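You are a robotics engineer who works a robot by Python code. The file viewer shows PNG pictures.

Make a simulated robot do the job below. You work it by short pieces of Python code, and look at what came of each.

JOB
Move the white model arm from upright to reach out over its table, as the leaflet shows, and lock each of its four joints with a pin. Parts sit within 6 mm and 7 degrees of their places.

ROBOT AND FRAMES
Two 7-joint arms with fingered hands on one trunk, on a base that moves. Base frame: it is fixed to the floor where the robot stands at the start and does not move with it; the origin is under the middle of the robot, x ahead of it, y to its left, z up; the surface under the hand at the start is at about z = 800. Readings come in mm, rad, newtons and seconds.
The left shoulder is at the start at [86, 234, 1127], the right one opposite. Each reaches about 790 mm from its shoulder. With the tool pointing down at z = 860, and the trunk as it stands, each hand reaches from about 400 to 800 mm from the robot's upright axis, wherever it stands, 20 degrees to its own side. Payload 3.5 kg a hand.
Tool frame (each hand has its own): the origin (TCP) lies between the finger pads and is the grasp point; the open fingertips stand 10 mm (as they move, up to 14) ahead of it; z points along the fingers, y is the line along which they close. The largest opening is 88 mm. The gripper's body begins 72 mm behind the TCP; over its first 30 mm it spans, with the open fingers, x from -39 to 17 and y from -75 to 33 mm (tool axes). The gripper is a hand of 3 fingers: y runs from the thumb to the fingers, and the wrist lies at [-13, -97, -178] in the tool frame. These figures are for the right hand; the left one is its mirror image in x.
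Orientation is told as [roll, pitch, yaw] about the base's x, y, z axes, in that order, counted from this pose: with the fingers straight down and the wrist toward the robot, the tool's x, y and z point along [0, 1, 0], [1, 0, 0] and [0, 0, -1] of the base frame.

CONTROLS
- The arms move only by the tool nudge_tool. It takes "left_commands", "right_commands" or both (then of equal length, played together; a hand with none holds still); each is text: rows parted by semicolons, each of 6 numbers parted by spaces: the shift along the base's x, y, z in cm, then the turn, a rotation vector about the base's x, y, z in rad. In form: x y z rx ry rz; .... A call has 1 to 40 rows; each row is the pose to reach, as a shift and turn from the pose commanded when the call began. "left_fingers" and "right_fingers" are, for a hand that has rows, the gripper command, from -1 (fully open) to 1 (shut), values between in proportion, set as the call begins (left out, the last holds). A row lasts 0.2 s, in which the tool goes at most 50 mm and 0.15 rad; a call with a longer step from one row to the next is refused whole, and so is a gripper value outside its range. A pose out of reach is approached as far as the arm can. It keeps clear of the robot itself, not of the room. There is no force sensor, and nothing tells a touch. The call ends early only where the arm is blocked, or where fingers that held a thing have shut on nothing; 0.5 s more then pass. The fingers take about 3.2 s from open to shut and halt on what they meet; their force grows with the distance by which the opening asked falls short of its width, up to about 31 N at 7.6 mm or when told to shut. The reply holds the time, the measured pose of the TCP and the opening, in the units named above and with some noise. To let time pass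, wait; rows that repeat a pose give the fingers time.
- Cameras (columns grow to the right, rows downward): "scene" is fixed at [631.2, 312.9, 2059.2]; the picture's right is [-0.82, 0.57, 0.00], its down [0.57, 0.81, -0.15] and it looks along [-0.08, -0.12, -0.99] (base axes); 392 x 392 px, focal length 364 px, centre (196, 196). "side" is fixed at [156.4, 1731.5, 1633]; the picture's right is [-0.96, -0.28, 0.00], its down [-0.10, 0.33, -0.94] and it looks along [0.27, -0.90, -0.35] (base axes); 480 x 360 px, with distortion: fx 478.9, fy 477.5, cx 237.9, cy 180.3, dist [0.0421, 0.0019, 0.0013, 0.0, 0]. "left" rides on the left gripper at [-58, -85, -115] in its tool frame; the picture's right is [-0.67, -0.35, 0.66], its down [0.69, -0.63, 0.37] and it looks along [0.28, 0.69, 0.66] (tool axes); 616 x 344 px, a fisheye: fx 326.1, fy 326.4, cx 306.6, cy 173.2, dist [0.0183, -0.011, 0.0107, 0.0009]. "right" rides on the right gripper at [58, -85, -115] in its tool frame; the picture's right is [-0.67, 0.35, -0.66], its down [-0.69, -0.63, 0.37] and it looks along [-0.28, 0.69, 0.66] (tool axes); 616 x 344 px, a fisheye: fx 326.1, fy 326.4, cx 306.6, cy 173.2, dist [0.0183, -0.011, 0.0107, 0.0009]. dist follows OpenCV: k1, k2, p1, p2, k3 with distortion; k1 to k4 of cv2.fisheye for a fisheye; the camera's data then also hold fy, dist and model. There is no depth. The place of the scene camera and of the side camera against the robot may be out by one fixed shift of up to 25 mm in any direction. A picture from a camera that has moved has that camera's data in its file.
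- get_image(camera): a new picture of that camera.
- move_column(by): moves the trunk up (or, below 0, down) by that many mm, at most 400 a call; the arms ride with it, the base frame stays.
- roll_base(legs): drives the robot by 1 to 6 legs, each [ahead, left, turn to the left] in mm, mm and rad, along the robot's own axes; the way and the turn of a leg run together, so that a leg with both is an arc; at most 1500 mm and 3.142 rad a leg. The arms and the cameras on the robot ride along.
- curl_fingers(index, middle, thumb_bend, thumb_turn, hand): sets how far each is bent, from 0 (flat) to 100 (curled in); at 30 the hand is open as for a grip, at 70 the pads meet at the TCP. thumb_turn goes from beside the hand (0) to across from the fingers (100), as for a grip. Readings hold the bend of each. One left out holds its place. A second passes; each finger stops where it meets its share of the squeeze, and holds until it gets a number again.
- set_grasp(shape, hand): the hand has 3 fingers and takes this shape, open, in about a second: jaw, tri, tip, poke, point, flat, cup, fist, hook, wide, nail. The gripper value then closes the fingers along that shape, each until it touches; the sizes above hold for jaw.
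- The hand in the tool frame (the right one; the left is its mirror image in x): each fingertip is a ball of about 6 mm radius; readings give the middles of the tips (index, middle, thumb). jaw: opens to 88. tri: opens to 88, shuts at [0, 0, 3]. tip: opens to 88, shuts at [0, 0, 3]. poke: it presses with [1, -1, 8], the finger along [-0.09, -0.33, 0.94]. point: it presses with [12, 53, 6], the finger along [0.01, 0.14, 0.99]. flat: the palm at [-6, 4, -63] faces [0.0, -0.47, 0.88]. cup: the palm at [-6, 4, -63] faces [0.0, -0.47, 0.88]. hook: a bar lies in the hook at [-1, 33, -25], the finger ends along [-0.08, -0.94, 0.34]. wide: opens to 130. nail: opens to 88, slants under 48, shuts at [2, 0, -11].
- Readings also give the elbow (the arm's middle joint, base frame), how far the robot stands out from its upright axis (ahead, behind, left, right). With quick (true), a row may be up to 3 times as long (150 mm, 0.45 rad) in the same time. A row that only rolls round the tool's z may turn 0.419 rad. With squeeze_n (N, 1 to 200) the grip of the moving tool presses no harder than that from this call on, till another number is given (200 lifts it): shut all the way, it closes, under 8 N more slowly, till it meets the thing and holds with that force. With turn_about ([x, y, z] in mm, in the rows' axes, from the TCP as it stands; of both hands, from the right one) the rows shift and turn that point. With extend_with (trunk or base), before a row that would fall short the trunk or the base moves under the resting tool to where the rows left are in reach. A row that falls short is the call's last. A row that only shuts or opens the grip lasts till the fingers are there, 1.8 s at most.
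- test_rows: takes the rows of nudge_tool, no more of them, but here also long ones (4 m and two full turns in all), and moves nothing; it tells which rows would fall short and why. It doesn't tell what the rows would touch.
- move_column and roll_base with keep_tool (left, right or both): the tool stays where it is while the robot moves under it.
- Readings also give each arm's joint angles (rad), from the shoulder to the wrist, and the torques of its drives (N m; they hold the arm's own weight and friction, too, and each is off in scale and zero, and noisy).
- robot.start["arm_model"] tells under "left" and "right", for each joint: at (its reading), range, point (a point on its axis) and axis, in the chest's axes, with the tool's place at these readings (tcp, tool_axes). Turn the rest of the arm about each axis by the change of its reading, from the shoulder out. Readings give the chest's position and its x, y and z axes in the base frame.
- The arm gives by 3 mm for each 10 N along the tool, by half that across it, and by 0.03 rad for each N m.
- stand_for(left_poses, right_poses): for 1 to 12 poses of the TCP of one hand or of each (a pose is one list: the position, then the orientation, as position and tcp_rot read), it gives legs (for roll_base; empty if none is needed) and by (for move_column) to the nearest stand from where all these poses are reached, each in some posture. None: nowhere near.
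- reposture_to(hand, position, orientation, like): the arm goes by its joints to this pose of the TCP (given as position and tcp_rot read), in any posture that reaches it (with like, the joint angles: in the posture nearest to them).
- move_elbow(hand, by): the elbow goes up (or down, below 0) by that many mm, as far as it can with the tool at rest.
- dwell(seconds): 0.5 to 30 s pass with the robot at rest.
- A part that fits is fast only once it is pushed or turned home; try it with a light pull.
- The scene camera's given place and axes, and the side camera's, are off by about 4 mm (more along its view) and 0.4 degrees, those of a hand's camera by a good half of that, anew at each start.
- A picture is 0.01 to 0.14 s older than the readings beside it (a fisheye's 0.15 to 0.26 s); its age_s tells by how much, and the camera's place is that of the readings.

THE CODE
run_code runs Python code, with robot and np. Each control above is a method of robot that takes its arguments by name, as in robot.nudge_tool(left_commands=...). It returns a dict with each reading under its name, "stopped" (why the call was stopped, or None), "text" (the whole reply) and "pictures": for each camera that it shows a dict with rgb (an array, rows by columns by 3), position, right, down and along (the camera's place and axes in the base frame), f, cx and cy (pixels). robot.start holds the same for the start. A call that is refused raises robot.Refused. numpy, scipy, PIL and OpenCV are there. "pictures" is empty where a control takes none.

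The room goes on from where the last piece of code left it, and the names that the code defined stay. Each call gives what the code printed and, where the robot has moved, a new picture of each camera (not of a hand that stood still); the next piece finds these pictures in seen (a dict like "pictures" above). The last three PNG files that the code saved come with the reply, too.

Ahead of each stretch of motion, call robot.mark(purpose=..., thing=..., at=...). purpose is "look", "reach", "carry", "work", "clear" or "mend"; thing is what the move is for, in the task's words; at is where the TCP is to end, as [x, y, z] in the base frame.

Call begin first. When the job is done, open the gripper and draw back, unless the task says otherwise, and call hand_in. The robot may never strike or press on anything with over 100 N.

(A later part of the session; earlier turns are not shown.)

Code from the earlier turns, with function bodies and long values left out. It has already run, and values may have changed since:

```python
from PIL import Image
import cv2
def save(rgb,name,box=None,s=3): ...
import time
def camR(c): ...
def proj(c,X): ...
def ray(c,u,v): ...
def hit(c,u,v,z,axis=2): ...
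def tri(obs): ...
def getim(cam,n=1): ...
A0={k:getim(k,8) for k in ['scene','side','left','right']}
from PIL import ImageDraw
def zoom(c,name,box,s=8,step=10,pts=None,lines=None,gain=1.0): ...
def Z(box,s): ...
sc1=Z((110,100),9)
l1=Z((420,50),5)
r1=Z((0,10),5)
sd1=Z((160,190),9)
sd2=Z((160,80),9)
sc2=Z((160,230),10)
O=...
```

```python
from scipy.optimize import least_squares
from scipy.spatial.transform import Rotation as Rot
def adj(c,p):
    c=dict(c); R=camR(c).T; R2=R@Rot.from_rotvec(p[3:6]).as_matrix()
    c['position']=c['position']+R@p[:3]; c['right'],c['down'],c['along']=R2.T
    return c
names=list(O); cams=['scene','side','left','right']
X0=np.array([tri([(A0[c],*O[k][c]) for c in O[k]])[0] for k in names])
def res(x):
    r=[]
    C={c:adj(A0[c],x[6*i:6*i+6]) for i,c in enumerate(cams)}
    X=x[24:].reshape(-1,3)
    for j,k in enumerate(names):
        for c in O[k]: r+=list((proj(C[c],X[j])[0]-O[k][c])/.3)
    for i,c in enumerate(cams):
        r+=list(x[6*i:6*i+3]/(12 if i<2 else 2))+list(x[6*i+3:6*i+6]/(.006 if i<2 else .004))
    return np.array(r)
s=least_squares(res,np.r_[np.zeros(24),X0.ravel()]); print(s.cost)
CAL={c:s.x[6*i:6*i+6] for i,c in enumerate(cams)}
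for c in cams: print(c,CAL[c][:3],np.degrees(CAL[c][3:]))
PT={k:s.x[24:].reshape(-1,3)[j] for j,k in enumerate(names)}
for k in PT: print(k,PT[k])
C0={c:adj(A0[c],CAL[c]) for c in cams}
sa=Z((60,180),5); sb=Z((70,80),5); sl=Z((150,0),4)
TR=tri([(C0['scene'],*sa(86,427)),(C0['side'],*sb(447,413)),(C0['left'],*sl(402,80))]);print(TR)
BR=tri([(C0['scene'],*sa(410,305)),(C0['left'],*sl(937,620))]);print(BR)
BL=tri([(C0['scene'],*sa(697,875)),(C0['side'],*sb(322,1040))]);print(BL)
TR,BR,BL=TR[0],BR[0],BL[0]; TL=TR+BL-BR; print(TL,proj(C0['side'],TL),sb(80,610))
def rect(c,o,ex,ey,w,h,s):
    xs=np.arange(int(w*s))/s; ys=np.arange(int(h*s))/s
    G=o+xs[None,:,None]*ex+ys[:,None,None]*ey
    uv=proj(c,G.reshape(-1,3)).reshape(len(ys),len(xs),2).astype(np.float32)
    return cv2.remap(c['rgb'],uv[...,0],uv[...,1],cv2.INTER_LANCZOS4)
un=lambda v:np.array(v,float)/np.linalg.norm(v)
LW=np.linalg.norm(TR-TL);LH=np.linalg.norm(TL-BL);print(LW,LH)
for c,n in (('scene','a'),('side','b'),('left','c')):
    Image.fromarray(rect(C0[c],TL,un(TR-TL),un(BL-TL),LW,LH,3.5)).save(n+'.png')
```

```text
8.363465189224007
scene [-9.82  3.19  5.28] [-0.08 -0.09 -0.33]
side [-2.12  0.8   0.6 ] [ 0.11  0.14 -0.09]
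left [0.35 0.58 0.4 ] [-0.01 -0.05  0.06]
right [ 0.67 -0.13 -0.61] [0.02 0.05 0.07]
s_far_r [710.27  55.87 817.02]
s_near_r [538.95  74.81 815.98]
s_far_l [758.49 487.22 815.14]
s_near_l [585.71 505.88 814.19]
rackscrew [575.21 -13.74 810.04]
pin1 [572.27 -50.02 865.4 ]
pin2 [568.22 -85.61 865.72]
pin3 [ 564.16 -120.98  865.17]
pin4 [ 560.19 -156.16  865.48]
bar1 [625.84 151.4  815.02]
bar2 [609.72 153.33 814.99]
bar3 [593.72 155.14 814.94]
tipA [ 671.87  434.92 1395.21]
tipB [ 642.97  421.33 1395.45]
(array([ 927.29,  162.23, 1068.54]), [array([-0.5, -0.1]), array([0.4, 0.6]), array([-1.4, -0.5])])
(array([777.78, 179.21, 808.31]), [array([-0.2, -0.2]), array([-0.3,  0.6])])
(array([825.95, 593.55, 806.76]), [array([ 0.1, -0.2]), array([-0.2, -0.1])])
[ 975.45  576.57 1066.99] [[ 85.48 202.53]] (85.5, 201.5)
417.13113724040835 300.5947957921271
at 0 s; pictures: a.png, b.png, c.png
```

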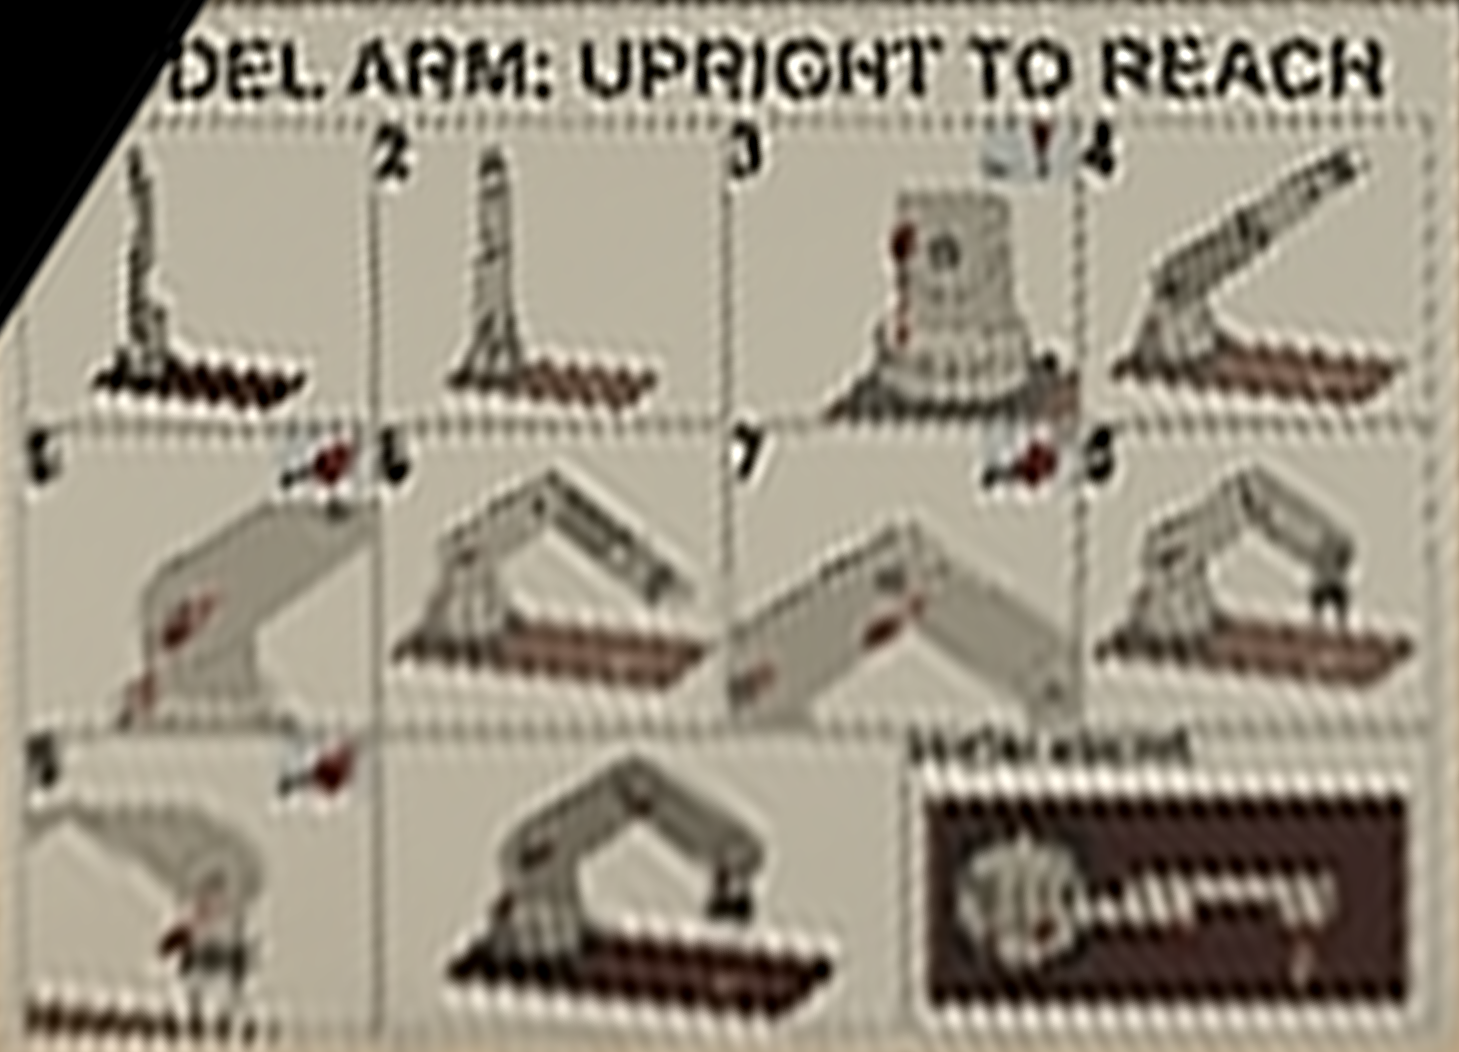

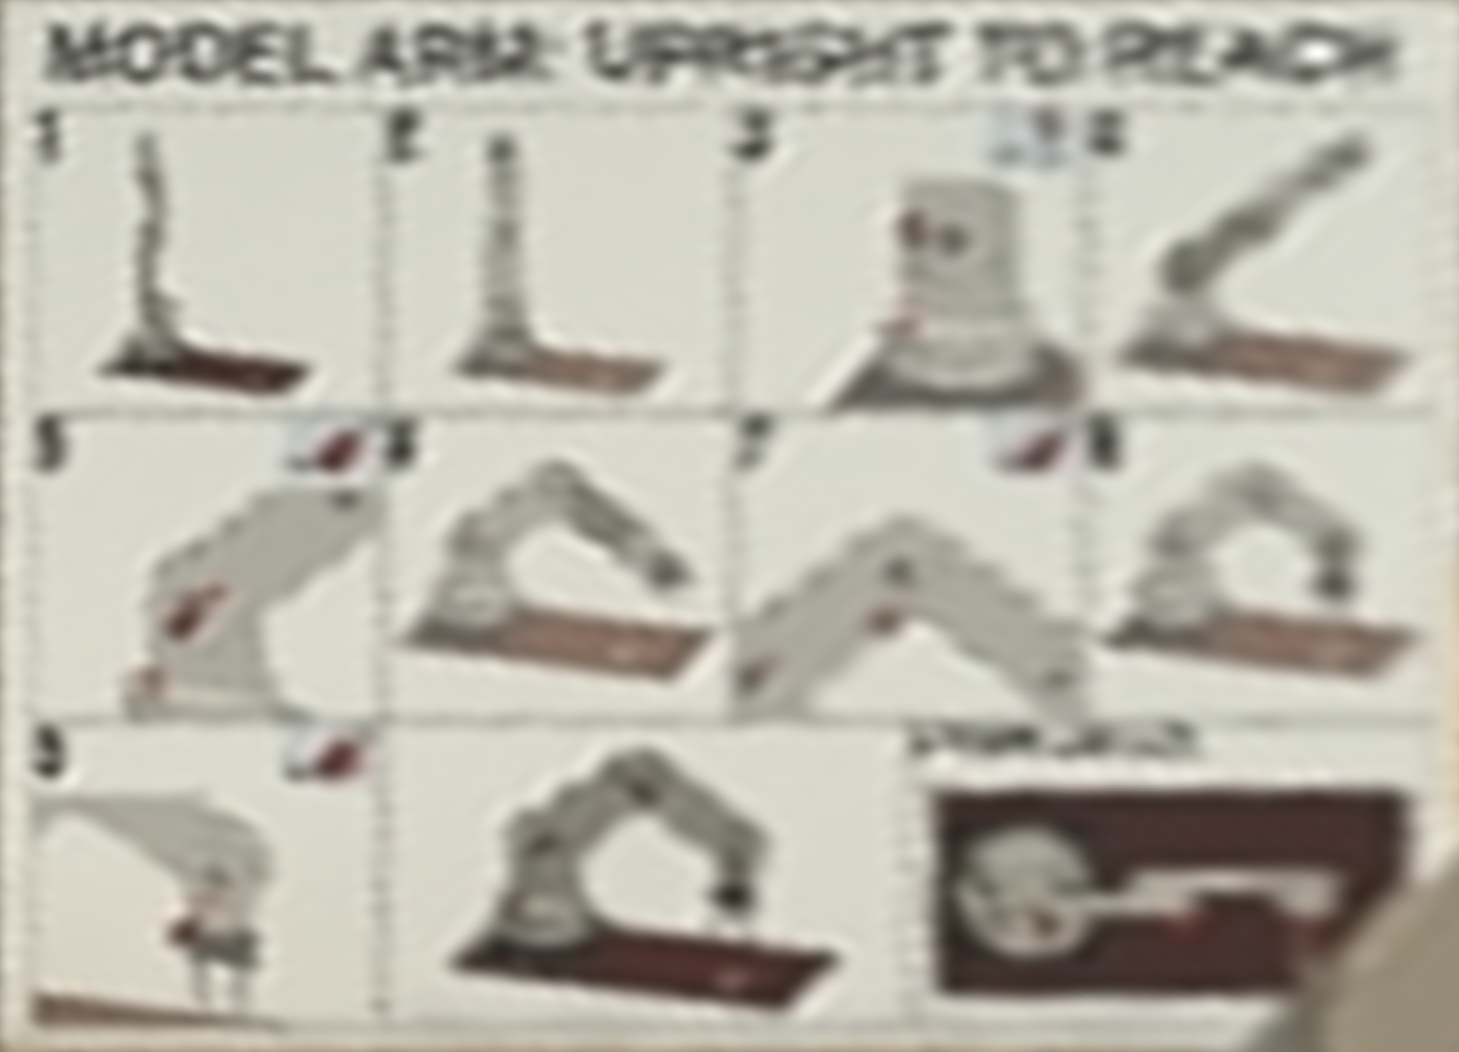

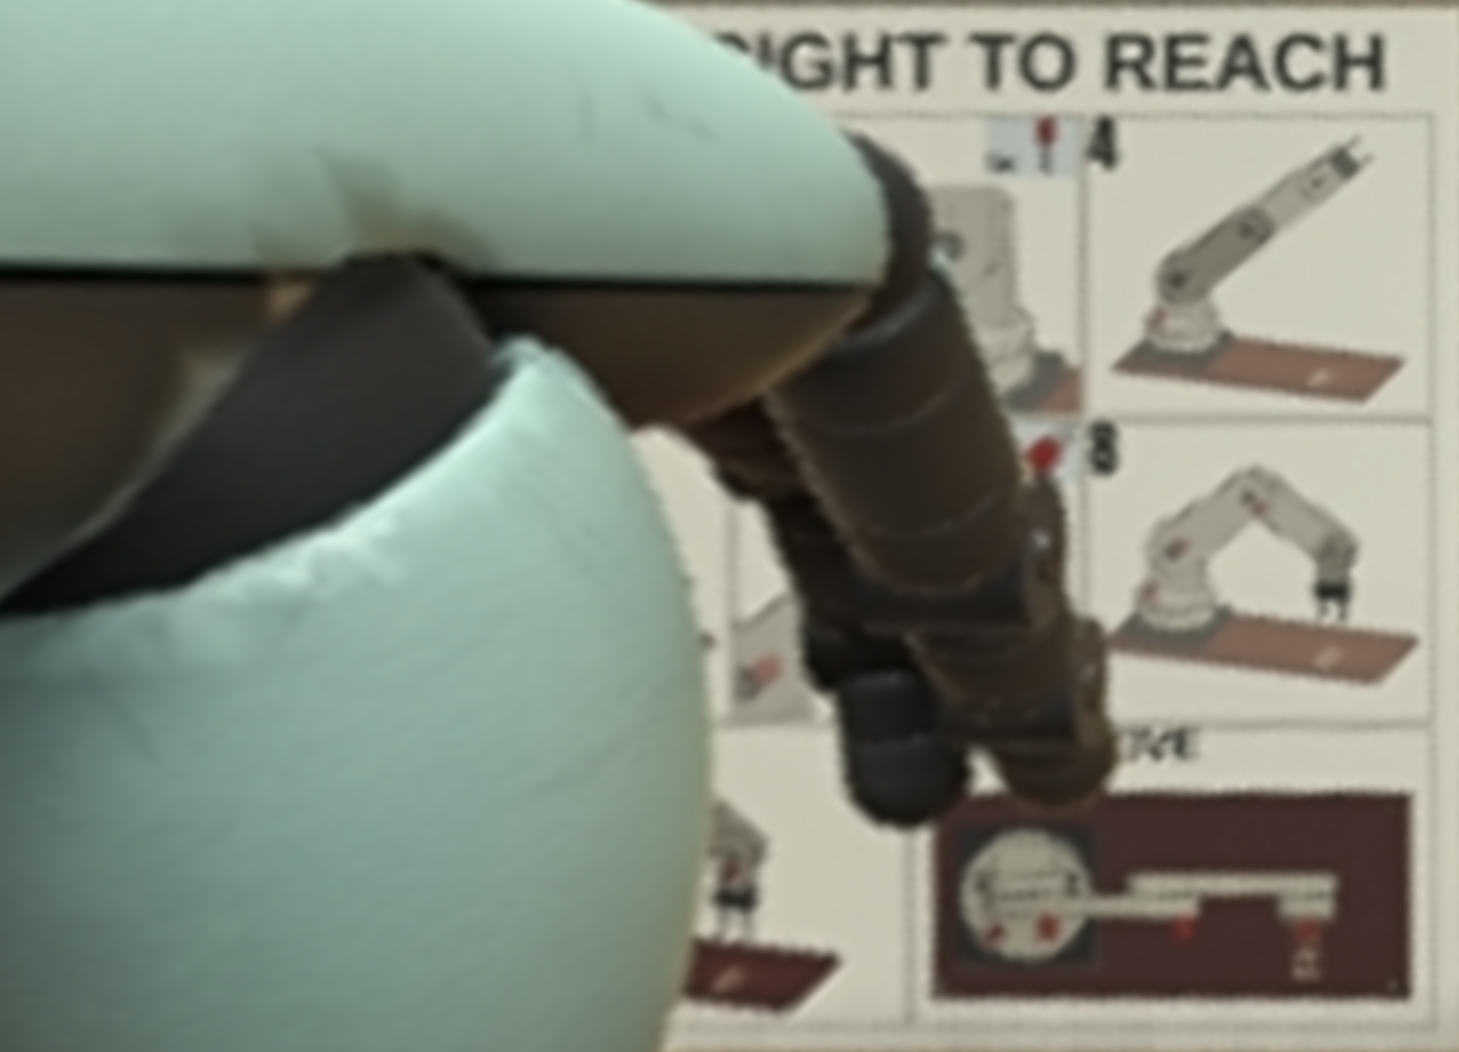

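```python
U=un((PT['s_far_r']+PT['s_near_r']-PT['s_far_l']-PT['s_near_l'])*[1,1,0]); W=np.array([0,0,1.]); N=np.cross(U,W)
print(U,N,np.degrees(np.arctan2(N[1],N[0])), un(PT['s_near_r']-PT['s_far_r']), un(PT['pin4']-PT['pin1']))
Bc=(PT['s_far_r']+PT['s_near_r']+PT['s_far_l']+PT['s_near_l'])/4
S,D=C0['scene'],C0['side']
for a,b in [((418,795),(143,680)),((775,598),(483,755)),((580,238),(629,575))]:
    X,e=tri([(S,*sc2(*a)),(D,*sd1(*b))]);print(X,e,(X-Bc)@U,(X-Bc)@N)
X,e=tri([(S,*sc2(505,520)),(D,*sd1(389,525))]);print('disc',X,e,(X-Bc)@U,(X-Bc)@N)
Oc=X.copy()
for p in [(308,520),(703,520),(505,320)]: print(np.linalg.norm(hit(S,*sc2(*p),X[2])-X))
for nm,p in dict(hole=(310,577),mark=(401,610),mark2=(545,572),ul=(265,523),ur=(513,512)).items():
    h=hit(D,*sd1(*p),X[2])-X; print(nm,h,np.linalg.norm(h),np.degrees(np.arctan2(h[1],h[0])))
for nm,p,z in [('blk',(680,617),1360),('blk',(781,685),1360),('blk',(638,940),1360),('blk',(543,880),1360),('fa',(425,770),1310),('fa',(575,520),1310),('up',(375,620),950),('up',(525,365),950)]:
    print(nm,hit(S,*sc2(*p),z)-X)
print(PT['tipA']-X,PT['tipB']-X, (PT['bar1']-X)@U,(PT['bar1']-X)@N)
zoom(C0['left'],'a.png',(140,220,400,344),5)
```

```text
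[-0.11 -0.99  0.  ] [-0.99  0.11  0.  ] 173.71506936017684 [-0.99  0.11 -0.01] [-0.11 -0.99  0.  ]
[736.36 476.71 834.78] [array([-0., -0.]), array([ 0., -0.])] -204.2178131853887 -66.04707761642447
[603.59 491.14 834.85] [array([ 0.3, -0.4]), array([-0.5, -0. ])] -204.03497267484792 67.51198955220252
[590.15 360.28 838.71] [array([ 0.2, -0.2]), array([-0.3, -0. ])] -72.48207392596272 66.54271697077208
disc [662.8  417.44 878.23] [array([-0.,  0.]), array([ 0.1, -0. ])] -137.25628924648282 0.5826462950792751
61.97728028419567
62.56959454453808
62.34389757320516
hole [13.74 44.62  0.  ] 46.68635150302709 72.88722462133967
mark [-25.58  57.74   0.  ] 63.156742630163706 113.89426797378813
mark2 [-65.48  17.36   0.  ] 67.7470909469581 165.15087086199713
ul [44.23 11.53  0.  ] 45.70403363861167 14.607362347649696
ur [-39.95 -22.22   0.  ] 45.71331693358082 -150.9216423653549
blk [-25.89 -11.6  481.77]
blk [-34.19   8.99 481.77]
blk [ 13.71  31.02 481.77]
blk [ 21.96  12.47 481.77]
fa [ 32.32  -9.22 431.77]
fa [-19.8  -31.9  431.77]
up [46.46 -4.85 71.77]
up [-32.31 -40.33  71.77]
[  9.06  17.48 516.97] [-19.83   3.89 517.22] 268.4836964699217 7.618923880010242
at 0 s; pictures: a.png
```

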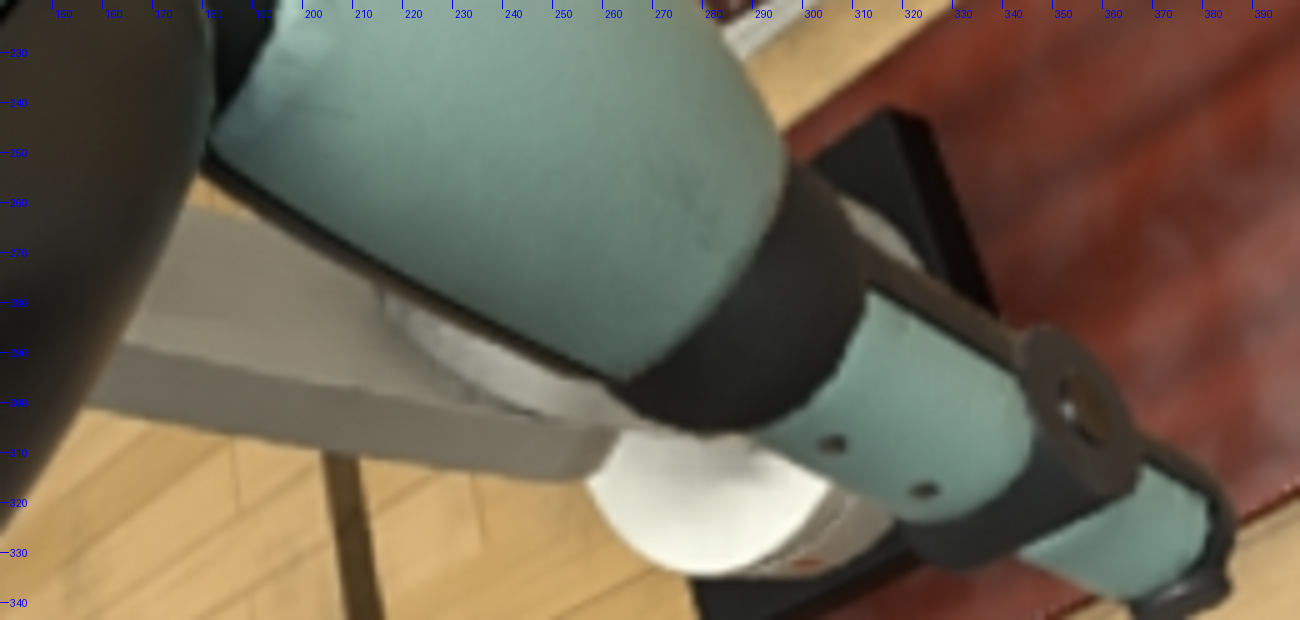

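```python
a0=np.radians(113.7); n0=np.array([np.cos(a0),np.sin(a0),0]); u0=np.cross(W,n0)
def hitp(c,u,v,p,n):
    d=ray(c,u,v); return c['position']+d*((p-c['position'])@n)/(d@n)
Oz=Oc*[1,1,0]
def loc(X,u=None,n=None):
    u=U if u is None else u; n=N if n is None else n
    d=np.array(X)-Oz; return np.stack([d@u,d@n,d@W],-1)
for nm,p,nn in [('sh',sd1(387,366),19),('shhole',sd1(385.5,293),19),('shmark',sd1(459,412),19),('shbot',sd1(387,463),19),('shL',sd1(275,366),19),('shR',sd1(498,366),19),
  ('el',sd2(378,907),19),('elhole',sd2(444,877),19),('elmark',sd2(466,868),19),('eltop',sd2(377,812),19),('elL',sd2(272,907),19),('elR',sd2(484,907),19),('famark',sd2(373,765),-2),
  ('wr',sd2(365.5,452),19),('wrhole',sd2(365.5,390),19),('wrmark',sd2(420,481),19),('wrbot',sd2(365,531),19),('famark2',sd2(366,545),-2),('faL',sd2(276,450),-2),('faR',sd2(456,450),-2),('faL',sd2(280,780),-2),('faR',sd2(467,780),-2),
  ('blkBL',sd2(280,300),21),('blkBR',sd2(447,297),21),('blkTL',sd2(280,220),21),('tip',sd2(307,107),10),('tip',sd2(407,104),10)]:
    print(nm,loc(hitp(D,*p,Oz+nn*n0,n0),u0,n0))
la=Z((140,220),5)
for p in [(125,343),(85,407),(500,425),(480,478),(190,207)]:
    print(p,[loc(hitp(C0['left'],*la(*p),Oz+uu*u0,u0),u0,n0) for uu in (36,40)])
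```

```text
sh [ -0.48  19.   951.95]
shhole [ -0.36  19.   980.57]
shmark [ 24.81  19.   932.13]
shbot [ -1.34  19.   913.42]
shL [-40.04  19.   954.38]
shR [ 39.04  19.   949.53]
el [   0.32   19.   1122.49]
elhole [  23.1    19.   1132.43]
elmark [  30.69   19.   1135.38]
eltop [   0.81   19.   1156.92]
elL [ -35.72   19.   1124.11]
elR [  36.63   19.   1120.86]
famark [   0.87   -2.   1166.87]
wr [   0.07   19.   1282.61]
wrhole [   0.6    19.   1303.48]
wrmark [  17.79   19.   1272.23]
wrbot [  -0.78   19.   1255.72]
famark2 [   0.43   -2.   1245.13]
faL [ -28.65   -2.   1278.88]
faR [  31.35   -2.   1277.12]
faL [ -31.04   -2.   1162.72]
faR [  33.05   -2.   1160.13]
blkBL [ -26.35   21.   1334.49]
blkBR [  27.75   21.   1334.15]
blkTL [ -25.5    21.   1360.58]
tip [ -15.34   10.   1394.82]
tip [  16.8   10.  1395.2]
(125, 343) [array([  36.  ,   -0.43, 1075.25]), array([  40.  ,   -2.86, 1077.36])]
(85, 407) [array([  36.  ,   17.65, 1077.89]), array([  40.  ,   14.96, 1079.97])]
(500, 425) [array([ 36.  ,   3.61, 972.  ]), array([ 40.  ,   1.12, 975.59])]
(480, 478) [array([ 36.  ,  20.3 , 969.48]), array([ 40.  ,  17.57, 973.1 ])]
(190, 207) [array([  36.  ,  -35.64, 1074.49]), array([  40.  ,  -37.57, 1076.62])]
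at 0 s; pictures: none, as the robot has not moved
```

```python
R0=np.array([[0,1,0],[1,0,0],[0,0,-1.]]).T
def rpy2R(r): return Rot.from_euler('xyz',r).as_matrix()@R0
def R2rpy(R): return Rot.from_matrix(R@R0.T).as_euler('xyz')
def frame(y,z):
    z=un(z); y=un(np.array(y)-z*(np.array(y)@z)); return np.array([np.cross(y,z),y,z]).T
def rot(ax,deg): return Rot.from_rotvec(un(ax)*np.radians(deg)).as_matrix()
AM=robot.start['arm_model']
def fk(h,q,ch=None):
    m=AM[h]; R=np.eye(3); t=np.zeros(3); pts=[];axs=[]
    for i in range(7):
        p=np.array(m['point'][i]); a=np.array(m['axis'][i]); pts.append(R@p+t);axs.append(R@a)
        Ri=cv2.Rodrigues(a*(q[i]-m['at'][i]))[0]
        t=R@(p-Ri@p)+t; R=R@Ri
    P=R@np.array(m['tcp'])+t; RT=R@np.array(m['tool_axes']).T; pts=np.array(pts);axs=np.array(axs)
    if ch is not None:
        P=ch[1]@P+ch[0]; RT=ch[1]@RT; pts=pts@ch[1].T+ch[0]; axs=axs@ch[1].T
    return P,RT,pts,axs
CH0=(np.array(robot.start['chest position']),np.array(robot.start['chest axes']).T)
def chest(x,y,hd=0,dz=0):
    Rz=rot(W,hd) if hd else np.eye(3); return (Rz@CH0[0]+[x,y,dz],Rz@CH0[1])
def ik(h,p,R,q0,ch,it=60):
    q=np.array(q0,float); rg=np.array(AM[h]['range']); mid=rg.mean(1); hw=(rg[:,1]-rg[:,0])/2
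    for i in range(it):
        P,RT,pts,axs=fk(h,q,ch)
        e=np.r_[(p-P)/300,Rot.from_matrix(R@RT.T).as_rotvec()]
        if np.linalg.norm(e)<1e-3 and i>5: break
        J=np.vstack([np.cross(axs,P-pts).T/300,axs.T]); Ji=J.T@np.linalg.inv(J@J.T+1e-3*np.eye(6))
        dq=Ji@e+(np.eye(7)-np.linalg.pinv(J)@J)@(-0.2*((q-mid)/hw)**5)*(i<it-15)
        dq*=min(1,.3/max(abs(dq).max(),1e-9)); q=np.clip(q+dq,rg[:,0]+.03,rg[:,1]-.03)
    return q,np.linalg.norm(e),pts
for h in ('left','right'):
    P_,R_,pts,_=fk(h,AM[h]['at'],CH0);print(P_,R2rpy(R_));print(pts)
def M(u,n,z): return Oz+u*U+n*N+z*W
def dd(a): return np.sin(np.radians(a))*U+np.cos(np.radians(a))*W
def ee(a): return dd(a+90)
SH=M(0,0,952); EL=SH+170*dd(50); WR=EL+160*dd(120)
LP=[(Oz+9*n0+1090*W,frame(u0,-n0)),(M(0,9,1090),frame(U,-N)),(SH+138*dd(50)+9*N,frame(ee(50),-N)),(EL+105*dd(50)-12*N,frame(ee(50),-N)),(EL+105*dd(120)-12*N,frame(ee(120),-N))]
def tilt(th): return -np.cos(np.radians(th))*W-np.sin(np.radians(th))*N
RP=[(PT['pin4']-8*W,frame(-N,-W)),(M(-30,35,890),frame(-U,tilt(55))),(SH+28*dd(50)+35*N,frame(-ee(50),-N)),(SH+28*dd(50)+90*N,frame(-ee(50),-N)),(EL+25*dd(120)+90*N,frame(W,-N)),(WR-21*W+90*N,frame(-U,-N))]
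pl=lambda L:[list(map(float,np.r_[p,R2rpy(R)])) for p,R in L]
print(robot.stand_for(left_poses=pl(LP))['text'])
print(robot.stand_for(right_poses=pl(RP))['text'])
print(robot.stand_for(left_poses=pl(LP),right_poses=pl(RP))['text'])
for p in [(505,0),(880,640)]: print(loc(hit(S,*sc1(*p),806)),hit(S,*sc1(*p),806))
```

```text
[ 522.77  193.08 1111.44] [-0. -0.  0.]
[[  62.54  173.4  1111.52]
 [  85.6   234.6  1127.54]
 [ 144.13  302.19 1140.73]
 [ 299.13  441.38 1183.85]
 [ 356.06  374.97 1223.24]
 [ 425.46  205.75 1289.08]
 [ 458.7   205.76 1245.18]]
[ 458.32 -251.42 1156.91] [ 0. -0.  0.]
[[  62.54 -172.7  1111.45]
 [  85.76 -233.3  1129.45]
 [ 119.58 -313.71 1153.14]
 [ 218.96 -487.93 1223.87]
 [ 277.75 -427.04 1269.03]
 [ 361.13 -264.15 1334.62]
 [ 394.37 -264.15 1290.72]]
legs: [[150.0, 150.0, 0.0]]
by: -100.0
code8:43: UserWarning: Gimbal lock detected. Setting third angle to zero since it is not possible to uniquely determine all angles.
  print(robot.stand_for(right_poses=pl(RP))['text'])
legs: [[75.0, 300.0, 0.0]]
by: 0.0
code8:44: UserWarning: Gimbal lock detected. Setting third angle to zero since it is not possible to uniquely determine all angles.
  print(robot.stand_for(left_poses=pl(LP),right_poses=pl(RP))['text'])
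legs: [[225.0, 300.0, 0.0]]
by: 100.0
[631.19 165.66 806.  ] [ 429.04 -191.82  806.  ]
[330.49 172.75 806.  ] [454.91 107.85 806.  ]
at 0 s; pictures: scene, side
```

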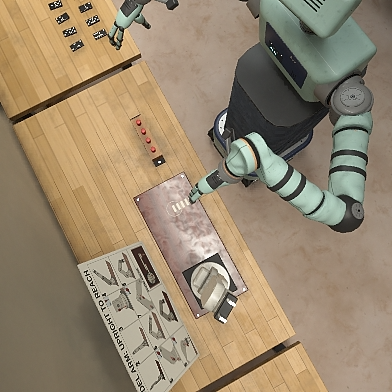

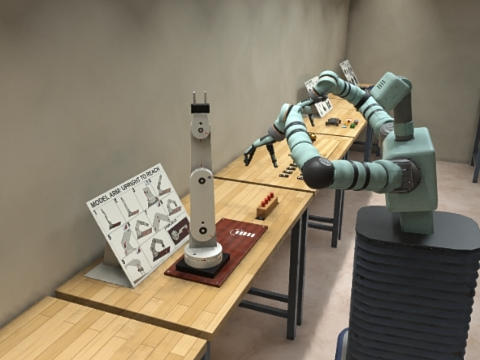

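```python
import warnings; warnings.filterwarnings('ignore')
def interp(poses,dp=40,da=.14):
    out=[]
    for (p0,Ra),(p1,Rb) in zip(poses[:-1],poses[1:]):
        rv=Rot.from_matrix(Rb@Ra.T).as_rotvec(); n=max(1,int(np.ceil(max(np.linalg.norm(p1-p0)/dp,np.linalg.norm(rv)/da))))
        for i in range(1,n+1): out.append((p0+(p1-p0)*i/n,Rot.from_rotvec(rv*i/n).as_matrix()@Ra))
    return out
def sim(h,poses,ch,q0=None,verb=False):
    q=np.array(AM[h]['at'] if q0 is None else q0); P_,R_,_,_=fk(h,q,ch); prev=(P_,R_); rg=np.array(AM[h]['range']); out=[]
    for ps in poses:
        em=0;mm=9
        for p,R in interp([prev,ps],80,.3):
            q,e,pts=ik(h,p,R,q,ch,30); em=max(em,e); mm=min(mm,np.minimum(q-rg[:,0],rg[:,1]-q).min())
        prev=ps; out.append(mm if em<.01 else -em)
        if verb: print(np.round(q,2),'err %.3f marg %.2f'%(em,mm),'elbow',pts[3].round(),'wr',pts[5].round())
    return np.array(out)
LPb=[(p,R@rot([0,0,1],180)) for p,R in LP]
t=time.time()
for x,y,dz in [(100,250,0),(150,250,0),(150,350,0),(100,400,0),(150,300,-100),(150,300,100)]:
    ch=chest(x,y,0,dz)
    print(x,y,dz,sim('left',LP,ch),sim('left',LPb,ch),sim('right',RP,ch))
print(time.time()-t)
```

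```text
100 250 0 [0.27 0.3  0.23 0.36 0.56] [0.37 0.19 0.33 0.24 0.39] [ 0.25 -0.45 -0.53 -0.66 -0.56 -0.82]
150 250 0 [0.21 0.12 0.05 0.2  0.4 ] [ 0.19 -0.03  0.28  0.23  0.38] [ 0.15 -0.56 -0.65 -0.65 -0.55 -0.89]
150 350 0 [0.18 0.1  0.12 0.45 0.38] [0.16 0.09 0.2  0.05 0.19] [ 0.25 -0.74 -0.58 -0.65 -0.55 -1.05]
100 400 0 [0.26 0.33 0.37 0.68 0.18] [ 0.34  0.04  0.12 -0.05  0.1 ] [-0.01 -0.71 -0.68 -0.56 -0.46 -1.22]
150 300 -100 [0.07 0.14 0.14 0.42 0.65] [0.16 0.05 0.29 0.17 0.31] [ 0.26 -0.24 -0.36 -0.29 -0.28 -1.05]
150 300 100 [0.18 0.19 0.16 0.33 0.43] [0.23 0.08 0.22 0.14 0.27] [ 0.04 -0.83 -0.87 -0.99 -0.88 -0.96]
1.7853455543518066
at 0 s; pictures: none, as the robot has not moved
```

```python
ch=chest(100,250,0,-50)
sim('right',RP,ch,verb=True)
rng=np.random.default_rng(0)
def allik(h,p,R,ch,n=40):
    rg=np.array(AM[h]['range']); S_=[]
    for i in range(n):
        q0=np.array(AM[h]['at']); q0[4:]=rng.uniform(rg[4:,0],rg[4:,1]); q0[:4]+=rng.normal(0,.3,4)
        q,e,pts=ik(h,p,R,q0,ch,80)
        if e<.003 and not any(np.abs(q-s_[0])[4:].max()<1 for s_ in S_): S_.append((q,pts))
    return S_
for p,R in RP:
    print(p)
    for q,pts in allik('right',p,R,ch): print('   ',q,pts[3].round())
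sim('left',LP,ch,verb=True)
```

```text
[ 1.04  1.87 -1.16  2.15 -2.3   0.85 -2.31] err 0.000 marg 0.27 elbow [ 225. -276. 1146.] wr [ 463. -158. 1035.]
[ 2.33  0.05 -2.12  1.5  -2.82  0.79 -2.21] err 0.277 marg 0.03 elbow [ 423.  168. 1198.] wr [ 483.  370. 1002.]
[ 2.64 -0.37 -2.54  1.56 -2.83  1.93 -1.37] err 0.384 marg 0.03 elbow [ 326.  267. 1189.] wr [455. 355. 948.]
[ 2.8  -0.37 -2.44  1.7  -2.83  2.06 -1.42] err 0.445 marg 0.03 elbow [ 293.  275. 1213.] wr [419. 352. 967.]
[ 2.9  -0.37 -2.43  2.01 -2.82  2.38 -0.84] err 0.346 marg 0.03 elbow [ 272.  277. 1225.] wr [382. 285. 960.]
[ 2.94 -0.37 -2.54  2.48 -2.83  2.01 -1.03] err 0.859 marg 0.03 elbow [ 267.  277. 1230.] wr [335. 160. 977.]
[ 560.19 -156.16  857.48]
    [ 0.99  1.87 -1.1   2.15  1.29 -0.85  1.27] [ 225. -276. 1146.]
    [ 1.06  1.87 -1.18  2.15 -2.3   0.84 -2.31] [ 225. -276. 1147.]
    [0.47 0.43 0.53 2.12 2.63 2.46 2.15] [ 286. -116.  812.]
    [ 0.29  0.85  0.31  2.11  1.43 -2.    1.03] [ 234. -216.  872.]
[631.3  451.09 890.  ]
    [ 2.43 -0.02 -2.23  1.49 -2.82  0.71 -1.99] [ 401.  190. 1211.]
    [ 1.06 -0.17 -0.72  1.48  2.73  1.38  2.16] [389. 128. 880.]
    [ 1.78  0.2  -1.53  1.51  0.74 -1.14  0.7 ] [ 479.   91. 1073.]
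[625.67 399.95 970.  ]
    [ 0.96  0.02 -1.06  1.58 -0.94 -1.22  1.07] [385.  71. 852.]
    [ 1.25  0.14 -1.33  1.58  1.64  1.61 -2.74] [441.  61. 919.]
    [ 1.86  0.1  -1.92  1.58  0.42 -2.25  2.2 ] [ 470.  121. 1078.]
[571.   405.97 970.  ]
    [ 1.44  0.12 -1.56  1.71 -0.18 -2.04  1.59] [458.  82. 964.]
    [ 1.58  0.11 -1.67  1.71  1.63  2.21 -2.91] [ 467.   96. 1001.]
    [ 0.42 -0.32 -0.82  1.68  1.23  0.64 -2.72] [237. 134. 794.]
    [ 0.4  -0.34 -0.81  1.68 -1.62 -0.61  0.75] [231. 138. 794.]
[ 556.72  276.33 1048.77]
    [ 1.29  0.34 -1.37  2.06 -0.24 -2.44  2.14] [457.   7. 943.]
    [ 2.82 -0.32 -2.41  2.02  2.19 -2.58 -2.09] [ 294.  268. 1226.]
    [ 1.15  0.3  -1.26  2.05  1.12  2.17 -2.75] [435.   6. 904.]
    [ 0.31 -0.28 -0.75  2.02 -1.71 -0.78  1.37] [214. 119. 783.]
    [ 0.22 -0.37 -0.72  2.02  0.93  0.65 -2.06] [190. 140. 789.]
[543.92 160.12 960.27]
[ 1.12  0.54  0.26  1.21  2.83 -2.34 -1.57] err 0.122 marg 0.03 elbow [438. 592. 946.] wr [ 676.  628. 1103.]
[ 0.78  0.28  0.27  2.21  1.41 -1.54 -1.29] err 0.000 marg 0.31 elbow [371. 549. 840.] wr [ 488.  534. 1103.]
[ 1.04  0.53 -0.39  2.22  1.19 -1.88 -1.16] err 0.000 marg 0.27 elbow [426. 580. 917.] wr [ 471.  385. 1123.]
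[ 1.51  0.42 -0.59  1.92  1.26 -1.92 -0.92] err 0.000 marg 0.42 elbow [ 484.  503. 1032.] wr [ 481.  278. 1211.]
[ 2.03  0.37 -1.54  1.7   1.63 -2.14 -1.01] err 0.000 marg 0.62 elbow [ 474.  434. 1160.] wr [ 467.  157. 1086.]
at 0 s; pictures: none, as the robot has not moved
```

```python
CMD={h:(np.array(robot.start[h+'_position'],float),rpy2R(robot.start[h+'_tcp_rot'])) for h in ('left','right')}
def rows(poses,ref):
    return '; '.join(' '.join('%.4f'%v for v in np.r_[(p-ref[0])/10,Rot.from_matrix(R@ref[1].T).as_rotvec()]) for p,R in poses)
def test_at(h,poses,st):
    x,y,hd,dz=st; Rz=rot(W,-hd) if hd else np.eye(3)
    T=[(Rz@(p-[x,y,dz]),Rz@R) for p,R in poses]
    return robot.test_rows(**{h+'_commands':rows(T,CMD[h])})
RP=[(PT['pin4']-8*W,frame(-N-U,-W)),(M(-30,35,890),frame(-U,tilt(35))),(PT['pin3']-8*W,frame(-N-U,-W)),(SH+28*dd(50)+90*N,frame(-U,-N)),(SH+28*dd(50)+35*N,frame(-U,-N)),(EL+25*dd(120)+90*N,frame(-U,-N)),(WR-21*W+90*N,frame(-U,-N))]
for st in [(50,300,0,0),(50,400,-20,0),(50,450,-30,0),(50,400,-20,-100),(0,400,-30,-100),(100,450,-30,-100)]:
    ch=chest(*st)
    print(st,sim('left',LP,ch),sim('right',RP,ch),sim('right',RP,ch,q0=[0.99,1.87,-1.1,2.15,1.29,-0.85,1.27]))
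    print(test_at('left',LP,st)['text']); print(test_at('right',RP,st)['text'])
```

```text
(50, 300, 0, 0) [0.32 0.47 0.45 0.65 0.54] [-1.3  -1.03 -0.28 -0.76 -0.48 -0.66 -0.95] [0.46 0.59 0.6  0.22 0.78 0.16 0.11]
left hand would fall short: row 5 (row 5: the arm would meet the robot's body; short by 23.0 mm and 1.03 rad; another posture of the arm reaches the last pose; with extend_with the robot looks for a place from which the rows are in reach)
left fingertips at the last pose, as now bent (base frame): [[605.0, -75.0, 971.0], [605.0, -87.0, 963.0], [598.0, -128.0, 1054.0]]
right hand would fall short: row 1, 2, 3, 4, 5, 6, 7 (row 1: joint 7 at its end (1 is at the shoulder); short by 212.0 mm and 0.384 rad; another posture of the arm reaches the last pose; with extend_with the robot looks for a place from which the rows are in reach)
right fingertips at the last pose, as now bent (base frame): [[500.0, -91.0, 956.0], [502.0, -90.0, 970.0], [489.0, -190.0, 961.0]]
(50, 400, -20, 0) [0.27 0.22 0.24 0.55 0.69] [-2.14 -2.05 -2.02 -1.4  -0.89 -1.06 -1.32] [0.29 0.41 0.61 0.51 0.55 0.37 0.38]
left hand would fall short: row 5 (row 5: the arm would meet the robot's body; short by 22.0 mm and 0.977 rad; another posture of the arm reaches the last pose; with extend_with the robot looks for a place from which the rows are in reach)
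left fingertips at the last pose, as now bent (base frame): [[628.0, 43.0, 971.0], [632.0, 32.0, 963.0], [640.0, -10.0, 1054.0]]
right hand would fall short: row 1, 2, 4, 5, 6, 7 (row 1: joint 7 at its end (1 is at the shoulder); short by 242.0 mm and 0.663 rad; another posture of the arm reaches the last pose; with extend_with the robot looks for a place from which the rows are in reach)
right fingertips at the last pose, as now bent (base frame): [[536.0, -8.0, 956.0], [536.0, -7.0, 970.0], [558.0, -105.0, 961.0]]
(50, 450, -30, 0) [0.22 0.13 0.16 0.53 0.63] [-2.09 -2.08 -2.02 -2.09 -1.17 -1.28 -1.49] [-0.24 -5.09 -4.73 -4.98 -5.13 -5.02 -4.73]
left hand would fall short: row 5 (row 5: the arm would meet the robot's body; short by 21.0 mm and 0.96 rad; another posture of the arm reaches the last pose; with extend_with the robot looks for a place from which the rows are in reach)
left fingertips at the last pose, as now bent (base frame): [[636.0, 108.0, 971.0], [642.0, 98.0, 963.0], [657.0, 58.0, 1054.0]]
right hand would fall short: row 1, 2, 3, 4, 5, 6, 7 (row 1: joint 7 at its end (1 is at the shoulder); short by 273.0 mm and 0.803 rad; another posture of the arm reaches the last pose; with extend_with the robot looks for a place from which the rows are in reach)
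right fingertips at the last pose, as now bent (base frame): [[554.0, 42.0, 956.0], [555.0, 43.0, 970.0], [593.0, -49.0, 961.0]]
(50, 400, -20, -100) [0.2  0.25 0.28 0.65 0.66] [-2.09 -1.89 -1.95 -1.35 -0.81 -1.23 -1.36] [0.49 0.46 0.65 0.43 0.65 0.35 0.31]
left hand would fall short: row 5 (row 5: the arm would meet the robot's body; short by 21.0 mm and 0.925 rad; another posture of the arm reaches the last pose; with extend_with the robot looks for a place from which the rows are in reach)
left fingertips at the last pose, as now bent (base frame): [[628.0, 43.0, 1071.0], [632.0, 32.0, 1063.0], [640.0, -10.0, 1154.0]]
right hand would fall short: row 1, 2, 3, 4, 5, 6, 7 (row 1: joint 7 at its end (1 is at the shoulder); short by 211.0 mm and 0.733 rad; another posture of the arm reaches the last pose; with extend_with the robot looks for a place from which the rows are in reach)
right fingertips at the last pose, as now bent (base frame): [[536.0, -8.0, 1056.0], [536.0, -7.0, 1070.0], [558.0, -105.0, 1061.0]]
(0, 400, -30, -100) [0.13 0.31 0.33 0.64 0.62] [-2.05 -1.94 -1.98 -1.83 -0.99 -1.23 -1.45] [-0.24 -3.24 -5.46 -5.21 -5.35 -5.26 -4.95]
left hand would fall short: row 5 (row 5: the arm would meet the robot's body; short by 15.0 mm and 0.681 rad; another posture of the arm reaches the last pose; with extend_with the robot looks for a place from which the rows are in reach)
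left fingertips at the last pose, as now bent (base frame): [[655.0, 176.0, 1071.0], [660.0, 166.0, 1063.0], [675.0, 127.0, 1154.0]]
right hand would fall short: row 1, 2, 3, 4, 5, 6, 7 (row 1: joint 7 at its end (1 is at the shoulder); short by 246.0 mm and 0.82 rad; another posture of the arm reaches the last pose; with extend_with the robot looks for a place from which the rows are in reach)
right fingertips at the last pose, as now bent (base frame): [[572.0, 110.0, 1056.0], [573.0, 111.0, 1070.0], [611.0, 19.0, 1061.0]]
(100, 450, -30, -100) [ 0.19  0.07 -0.15 -0.69 -1.35] [-2.19 -2.11 -2.05 -1.68 -1.1  -1.34 -1.55] [-0.08  0.42  0.16  0.39  0.54  0.31  0.31]
left hand would fall short: row 5 (row 5: the arm would meet the robot's body; short by 22.0 mm and 0.995 rad; another posture of the arm reaches the last pose; with extend_with the robot looks for a place from which the rows are in reach)
left fingertips at the last pose, as now bent (base frame): [[593.0, 83.0, 1071.0], [599.0, 73.0, 1063.0], [614.0, 33.0, 1154.0]]
right hand would fall short: row 1, 2, 3, 4, 5, 6, 7 (row 1: joint 7 at its end (1 is at the shoulder); short by 222.0 mm and 0.855 rad; another posture of the arm reaches the last pose; with extend_with the robot looks for a place from which the rows are in reach)
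right fingertips at the last pose, as now bent (base frame): [[511.0, 17.0, 1056.0], [511.0, 18.0, 1070.0], [550.0, -74.0, 1061.0]]
at 0 s; pictures: scene, side
```

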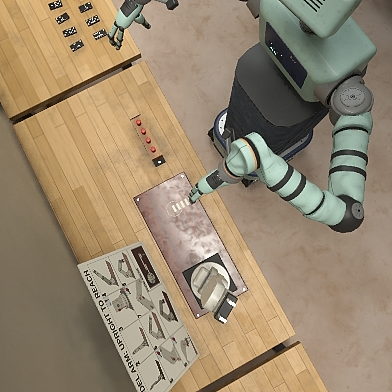

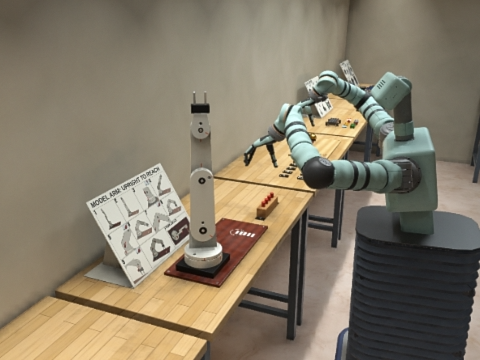

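```python
L=[robot.get_image(camera='left') for i in range(10)]
print(L[0].keys()); print(L[0]['text'])
print(np.array([r['pictures']['left']['position'] for r in L]))
if 'left_position' in L[0]: print(np.array([r['left_position'] for r in L]), np.array([r['left_tcp_rot'] for r in L])*1000)
ST=(50,400,-20,0)
Ra=frame(u0,-n0)
PRE=(Oz+220*n0+10*u0+1115*W,Ra)
LP=[PRE,(Oz+12*n0+1115*W,Ra),(M(0,12,1115),frame(U,-N)),(SH+163*dd(50)+12*N,frame(ee(50),-N))]
print(test_at('left',LP,ST)['text']); sim('left',LP,chest(*ST),verb=True)
```

```text
dict_keys(['stopped', 'text', 'taken', 'pictures'])
taken
[[ 442.1  133.7 1224.2]
 [ 442.1  133.7 1224.2]
 [ 442.1  133.7 1224.2]
 [ 442.1  133.7 1224.2]
 [ 442.1  133.7 1224.2]
 [ 442.1  133.7 1224.2]
 [ 442.1  133.7 1224.2]
 [ 442.1  133.7 1224.2]
 [ 442.1  133.7 1224.2]
 [ 442.1  133.7 1224.2]]
left hand would fall short: row 4 (row 4: joint 3, 5 at its end (1 is at the shoulder); short by 65.0 mm and 0.489 rad; another posture of the arm reaches the last pose; with extend_with the robot looks for a place from which the rows are in reach)
left fingertips at the last pose, as now bent (base frame): [[595.0, 76.0, 1018.0], [599.0, 65.0, 1027.0], [580.0, 133.0, 1097.0]]
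[ 1.77  2.01 -1.92  1.68 -0.3   1.85 -0.9 ] err 0.000 marg 0.10 elbow [ 311.  865. 1209.] wr [ 582.  817. 1128.]
[ 1.6   1.5  -1.57  1.52 -0.04  1.35 -0.63] err 0.000 marg 0.71 elbow [ 438.  782. 1186.] wr [ 675.  630. 1128.]
[ 1.83  1.61 -1.73  2.35  2.63  0.84 -2.85] err 0.000 marg 0.15 elbow [ 413.  798. 1217.] wr [ 485.  535. 1128.]
[ 2.87  0.3  -2.54  2.19  2.83  0.77 -2.4 ] err 0.692 marg 0.03 elbow [ 303.  445. 1391.] wr [ 387.  330. 1142.]
at 0 s; pictures: scene, side
```

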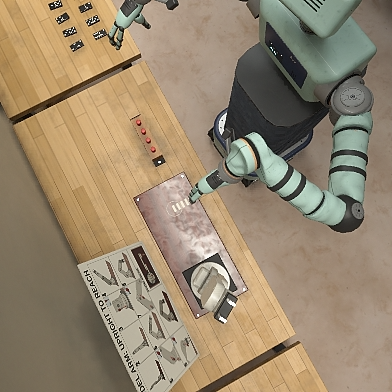

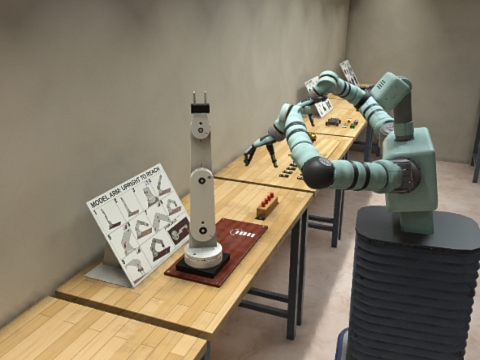

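```python
def basepose(a,n=12,z=1115):
    Rz=rot(W,a); return (Oz+n*(Rz@n0)+z*W,Rz@Ra)
def shpose(a,n=12,r=163): return (SH+r*dd(a)+n*N,frame(ee(a),-N))
for nn,uu,yaw in [(220,10,0),(200,40,20),(180,60,30),(160,30,15),(150,0,0)]:
    PRE=(Oz+nn*n0+uu*u0+1115*W,rot(W,yaw)@Ra)
    LP=[PRE,basepose(0,60),basepose(0),basepose(30),basepose(60),shpose(25),shpose(50)]
    print(nn,uu,yaw,test_at('left',LP,ST)['text'].split('\n')[0]); sim('left',LP,chest(*ST),verb=True)
    for q,pts in allik('left',*PRE,chest(*ST),15): print('   ',q,pts[3].round())
```

```text
220 10 0 left hand would fall short: row 7 (row 7: joint 3, 5 at its end (1 is at the shoulder); short by 68.0 mm and 0.471 rad; another posture of the arm reaches the last pose; with extend_with the robot looks for a place from which the rows are in reach)
[ 1.77  2.01 -1.92  1.68 -0.3   1.85 -0.9 ] err 0.000 marg 0.10 elbow [ 311.  865. 1209.] wr [ 582.  817. 1128.]
[ 1.57  1.63 -1.58  1.59 -0.07  1.44 -0.68] err 0.000 marg 0.67 elbow [ 411.  809. 1192.] wr [ 656.  674. 1128.]
[ 1.56  1.5  -1.51  1.52 -0.06  1.35 -0.61] err 0.000 marg 1.00 elbow [ 438.  783. 1182.] wr [ 675.  630. 1128.]
[ 1.38  1.71 -1.3   2.04  0.7   0.42 -0.8 ] err 0.000 marg 0.48 elbow [ 391.  827. 1188.] wr [ 567.  608. 1128.]
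[ 1.81  1.61 -1.71  2.35  2.64  0.84 -2.86] err 0.000 marg 0.15 elbow [ 413.  799. 1216.] wr [ 485.  535. 1128.]
[ 2.62  1.03 -2.54  2.25  2.83  0.93 -2.79] err 0.036 marg 0.03 elbow [ 412.  645. 1355.] wr [ 474.  450. 1154.]
[ 2.87  0.3  -2.54  2.19  2.83  0.77 -2.4 ] err 0.692 marg 0.03 elbow [ 303.  445. 1391.] wr [ 387.  330. 1142.]
    [ 1.4   2.01 -1.59  1.68 -0.26  1.86 -0.94] [ 313.  862. 1215.]
200 40 20 every row is in reach
[ 2.29  2.37 -2.23  2.09 -0.28  1.12 -0.37] err 0.051 marg 0.03 elbow [ 228.  890. 1144.] wr [ 493.  780. 1128.]
[ 1.85  1.61 -1.93  1.58  0.01  1.48 -0.78] err 0.000 marg 0.42 elbow [ 412.  800. 1214.] wr [ 656.  674. 1128.]
[ 1.75  1.49 -1.77  1.51  0.04  1.38 -0.71] err 0.000 marg 0.79 elbow [ 439.  776. 1202.] wr [ 675.  630. 1128.]
[ 1.57  1.71 -1.51  2.04  0.77  0.46 -0.88] err 0.000 marg 0.47 elbow [ 391.  823. 1200.] wr [ 567.  608. 1128.]
[ 1.89  1.61 -1.8   2.35  2.61  0.85 -2.82] err 0.000 marg 0.16 elbow [ 412.  796. 1222.] wr [ 485.  535. 1128.]
[ 2.62  1.03 -2.54  2.25  2.83  0.93 -2.79] err 0.036 marg 0.03 elbow [ 412.  645. 1355.] wr [ 474.  450. 1154.]
[ 2.87  0.3  -2.54  2.19  2.83  0.77 -2.4 ] err 0.692 marg 0.03 elbow [ 303.  445. 1391.] wr [ 387.  330. 1142.]
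    [-0.13  1.09  0.72  2.06 -0.94  1.24  0.27] [259. 874. 990.]
    [-0.7   1.46  0.85  2.03 -2.83 -1.06 -2.85] [ 234.  905. 1126.]
    [ 0.45  2.37 -0.92  2.09 -1.82 -1.53  2.8 ] [ 274.  817. 1310.]
    [ 0.02  0.95  0.74  2.07  2.76 -1.39 -1.96] [277. 846. 950.]
180 60 30 left hand would fall short: row 6, 7 (row 6: joint 2, 5 at its end (1 is at the shoulder); short by 23.0 mm and 0.157 rad; another posture of the arm reaches the last pose; with extend_with the robot looks for a place from which the rows are in reach)
[ 1.19  2.33 -1.42  2.34 -2.1  -0.96  2.67] err 0.219 marg 0.03 elbow [ 225.  861. 1262.] wr [ 450.  742. 1128.]
[ 2.05  1.58 -2.21  1.58 -2.17 -1.53  2.97] err 0.190 marg 0.03 elbow [ 414.  791. 1231.] wr [ 655.  674. 1128.]
[ 2.15  1.38 -2.39  1.5  -1.97 -1.54  2.97] err 0.100 marg 0.03 elbow [ 442.  744. 1252.] wr [ 675.  630. 1128.]
[ 1.99  1.69 -2.01  2.03 -1.96 -0.55  2.38] err 0.000 marg 0.18 elbow [ 392.  813. 1226.] wr [ 567.  608. 1128.]
[ 1.93  1.61 -1.85  2.35 -0.1  -0.85  0.78] err 0.000 marg 0.16 elbow [ 412.  795. 1226.] wr [ 485.  535. 1128.]
[ 2.    1.33 -1.75  2.27  0.54 -1.01  0.14] err 0.000 marg 0.19 elbow [ 458.  724. 1241.] wr [ 476.  452. 1152.]
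[ 1.98  1.02 -1.7   2.11  0.94 -1.29 -0.22] err 0.000 marg 0.31 elbow [ 491.  636. 1234.] wr [ 466.  366. 1139.]
    [ 1.    2.35 -1.28  2.34 -1.99 -1.03  2.62] [ 231.  850. 1280.]
    [ 0.39  2.51 -0.89  2.32  0.76  1.39 -1.4 ] [ 262.  790. 1340.]
    [ 2.39  2.51 -2.26  2.32 -0.37  0.74 -0.07] [ 204.  890. 1110.]
    [ 0.11  0.76  0.78  2.31 -1.51  1.33  0.72] [280. 808. 905.]
160 30 15 every row is in reach
[ 0.84  2.11 -1.04  2.01 -2.17 -1.29  2.97] err 0.001 marg 0.03 elbow [ 295.  854. 1247.] wr [ 535.  751. 1128.]
[ 2.12  1.56 -2.31  1.58 -2.12 -1.55  2.97] err 0.210 marg 0.03 elbow [ 415.  786. 1238.] wr [ 655.  674. 1128.]
[ 2.16  1.38 -2.39  1.5  -1.97 -1.55  2.97] err 0.100 marg 0.03 elbow [ 442.  743. 1252.] wr [ 675.  630. 1128.]
[ 2.    1.69 -2.01  2.03 -1.96 -0.56  2.38] err 0.000 marg 0.18 elbow [ 392.  813. 1226.] wr [ 567.  608. 1128.]
[ 1.93  1.61 -1.85  2.35 -0.1  -0.85  0.78] err 0.000 marg 0.16 elbow [ 412.  795. 1226.] wr [ 485.  535. 1128.]
[ 2.    1.33 -1.75  2.27  0.54 -1.01  0.14] err 0.000 marg 0.19 elbow [ 458.  724. 1242.] wr [ 476.  452. 1152.]
[ 1.98  1.02 -1.7   2.11  0.94 -1.29 -0.22] err 0.000 marg 0.31 elbow [ 491.  636. 1234.] wr [ 466.  366. 1139.]
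    [ 0.28  0.86  0.62  1.98 -1.36  1.56  0.4 ] [333. 803. 930.]
    [-0.36  1.56  0.55  1.94 -2.82 -1.09 -2.83] [ 285.  892. 1123.]
    [ 0.32  0.82  0.64  1.98  2.68 -1.62 -1.76] [339. 790. 922.]
    [ 0.34  2.22 -0.66  1.98 -1.95 -1.42  2.88] [ 305.  829. 1280.]
    [ 0.32  2.22 -0.64  1.98  0.38  1.43 -1.08] [ 305.  828. 1281.]
150 0 0 left hand would fall short: row 7 (row 7: joint 3, 5 at its end (1 is at the shoulder); short by 65.0 mm and 0.471 rad; another posture of the arm reaches the last pose; with extend_with the robot looks for a place from which the rows are in reach)
[-0.62  2.16  0.33  1.53  0.04  1.82 -1.05] err 0.001 marg 0.19 elbow [ 363.  813. 1244.] wr [ 620.  757. 1128.]
[-0.85  2.42  0.51  1.42  0.28  1.74 -1.07] err 0.000 marg 0.15 elbow [ 409.  748. 1255.] wr [ 656.  674. 1128.]
[-0.95  2.53  0.62  1.32  0.36  1.69 -1.03] err 0.000 marg 0.04 elbow [ 429.  717. 1248.] wr [ 675.  630. 1128.]
[-0.68  2.28  0.58  1.91  1.08  0.78 -1.16] err 0.000 marg 0.18 elbow [ 381.  781. 1262.] wr [ 567.  608. 1128.]
[-0.5   2.45  0.51  2.23  2.42  0.95 -2.31] err 0.000 marg 0.12 elbow [ 382.  739. 1301.] wr [ 485.  535. 1128.]
[-0.52  2.54  0.67  2.15  2.83  0.82 -2.86] err 0.225 marg 0.03 elbow [ 386.  712. 1313.] wr [ 487.  490. 1161.]
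[-0.46  2.54  0.55  2.14  2.83  0.89 -2.97] err 0.715 marg 0.03 elbow [ 379.  715. 1319.] wr [ 497.  506. 1160.]
    [ 1.37  1.84 -1.45  1.65 -0.17  1.66 -0.79] [ 357.  846. 1200.]
    [ 0.42  1.7  -0.31  1.61 -2.52 -1.59 -2.76] [ 352.  859. 1149.]
at 0 s; pictures: scene, side
```

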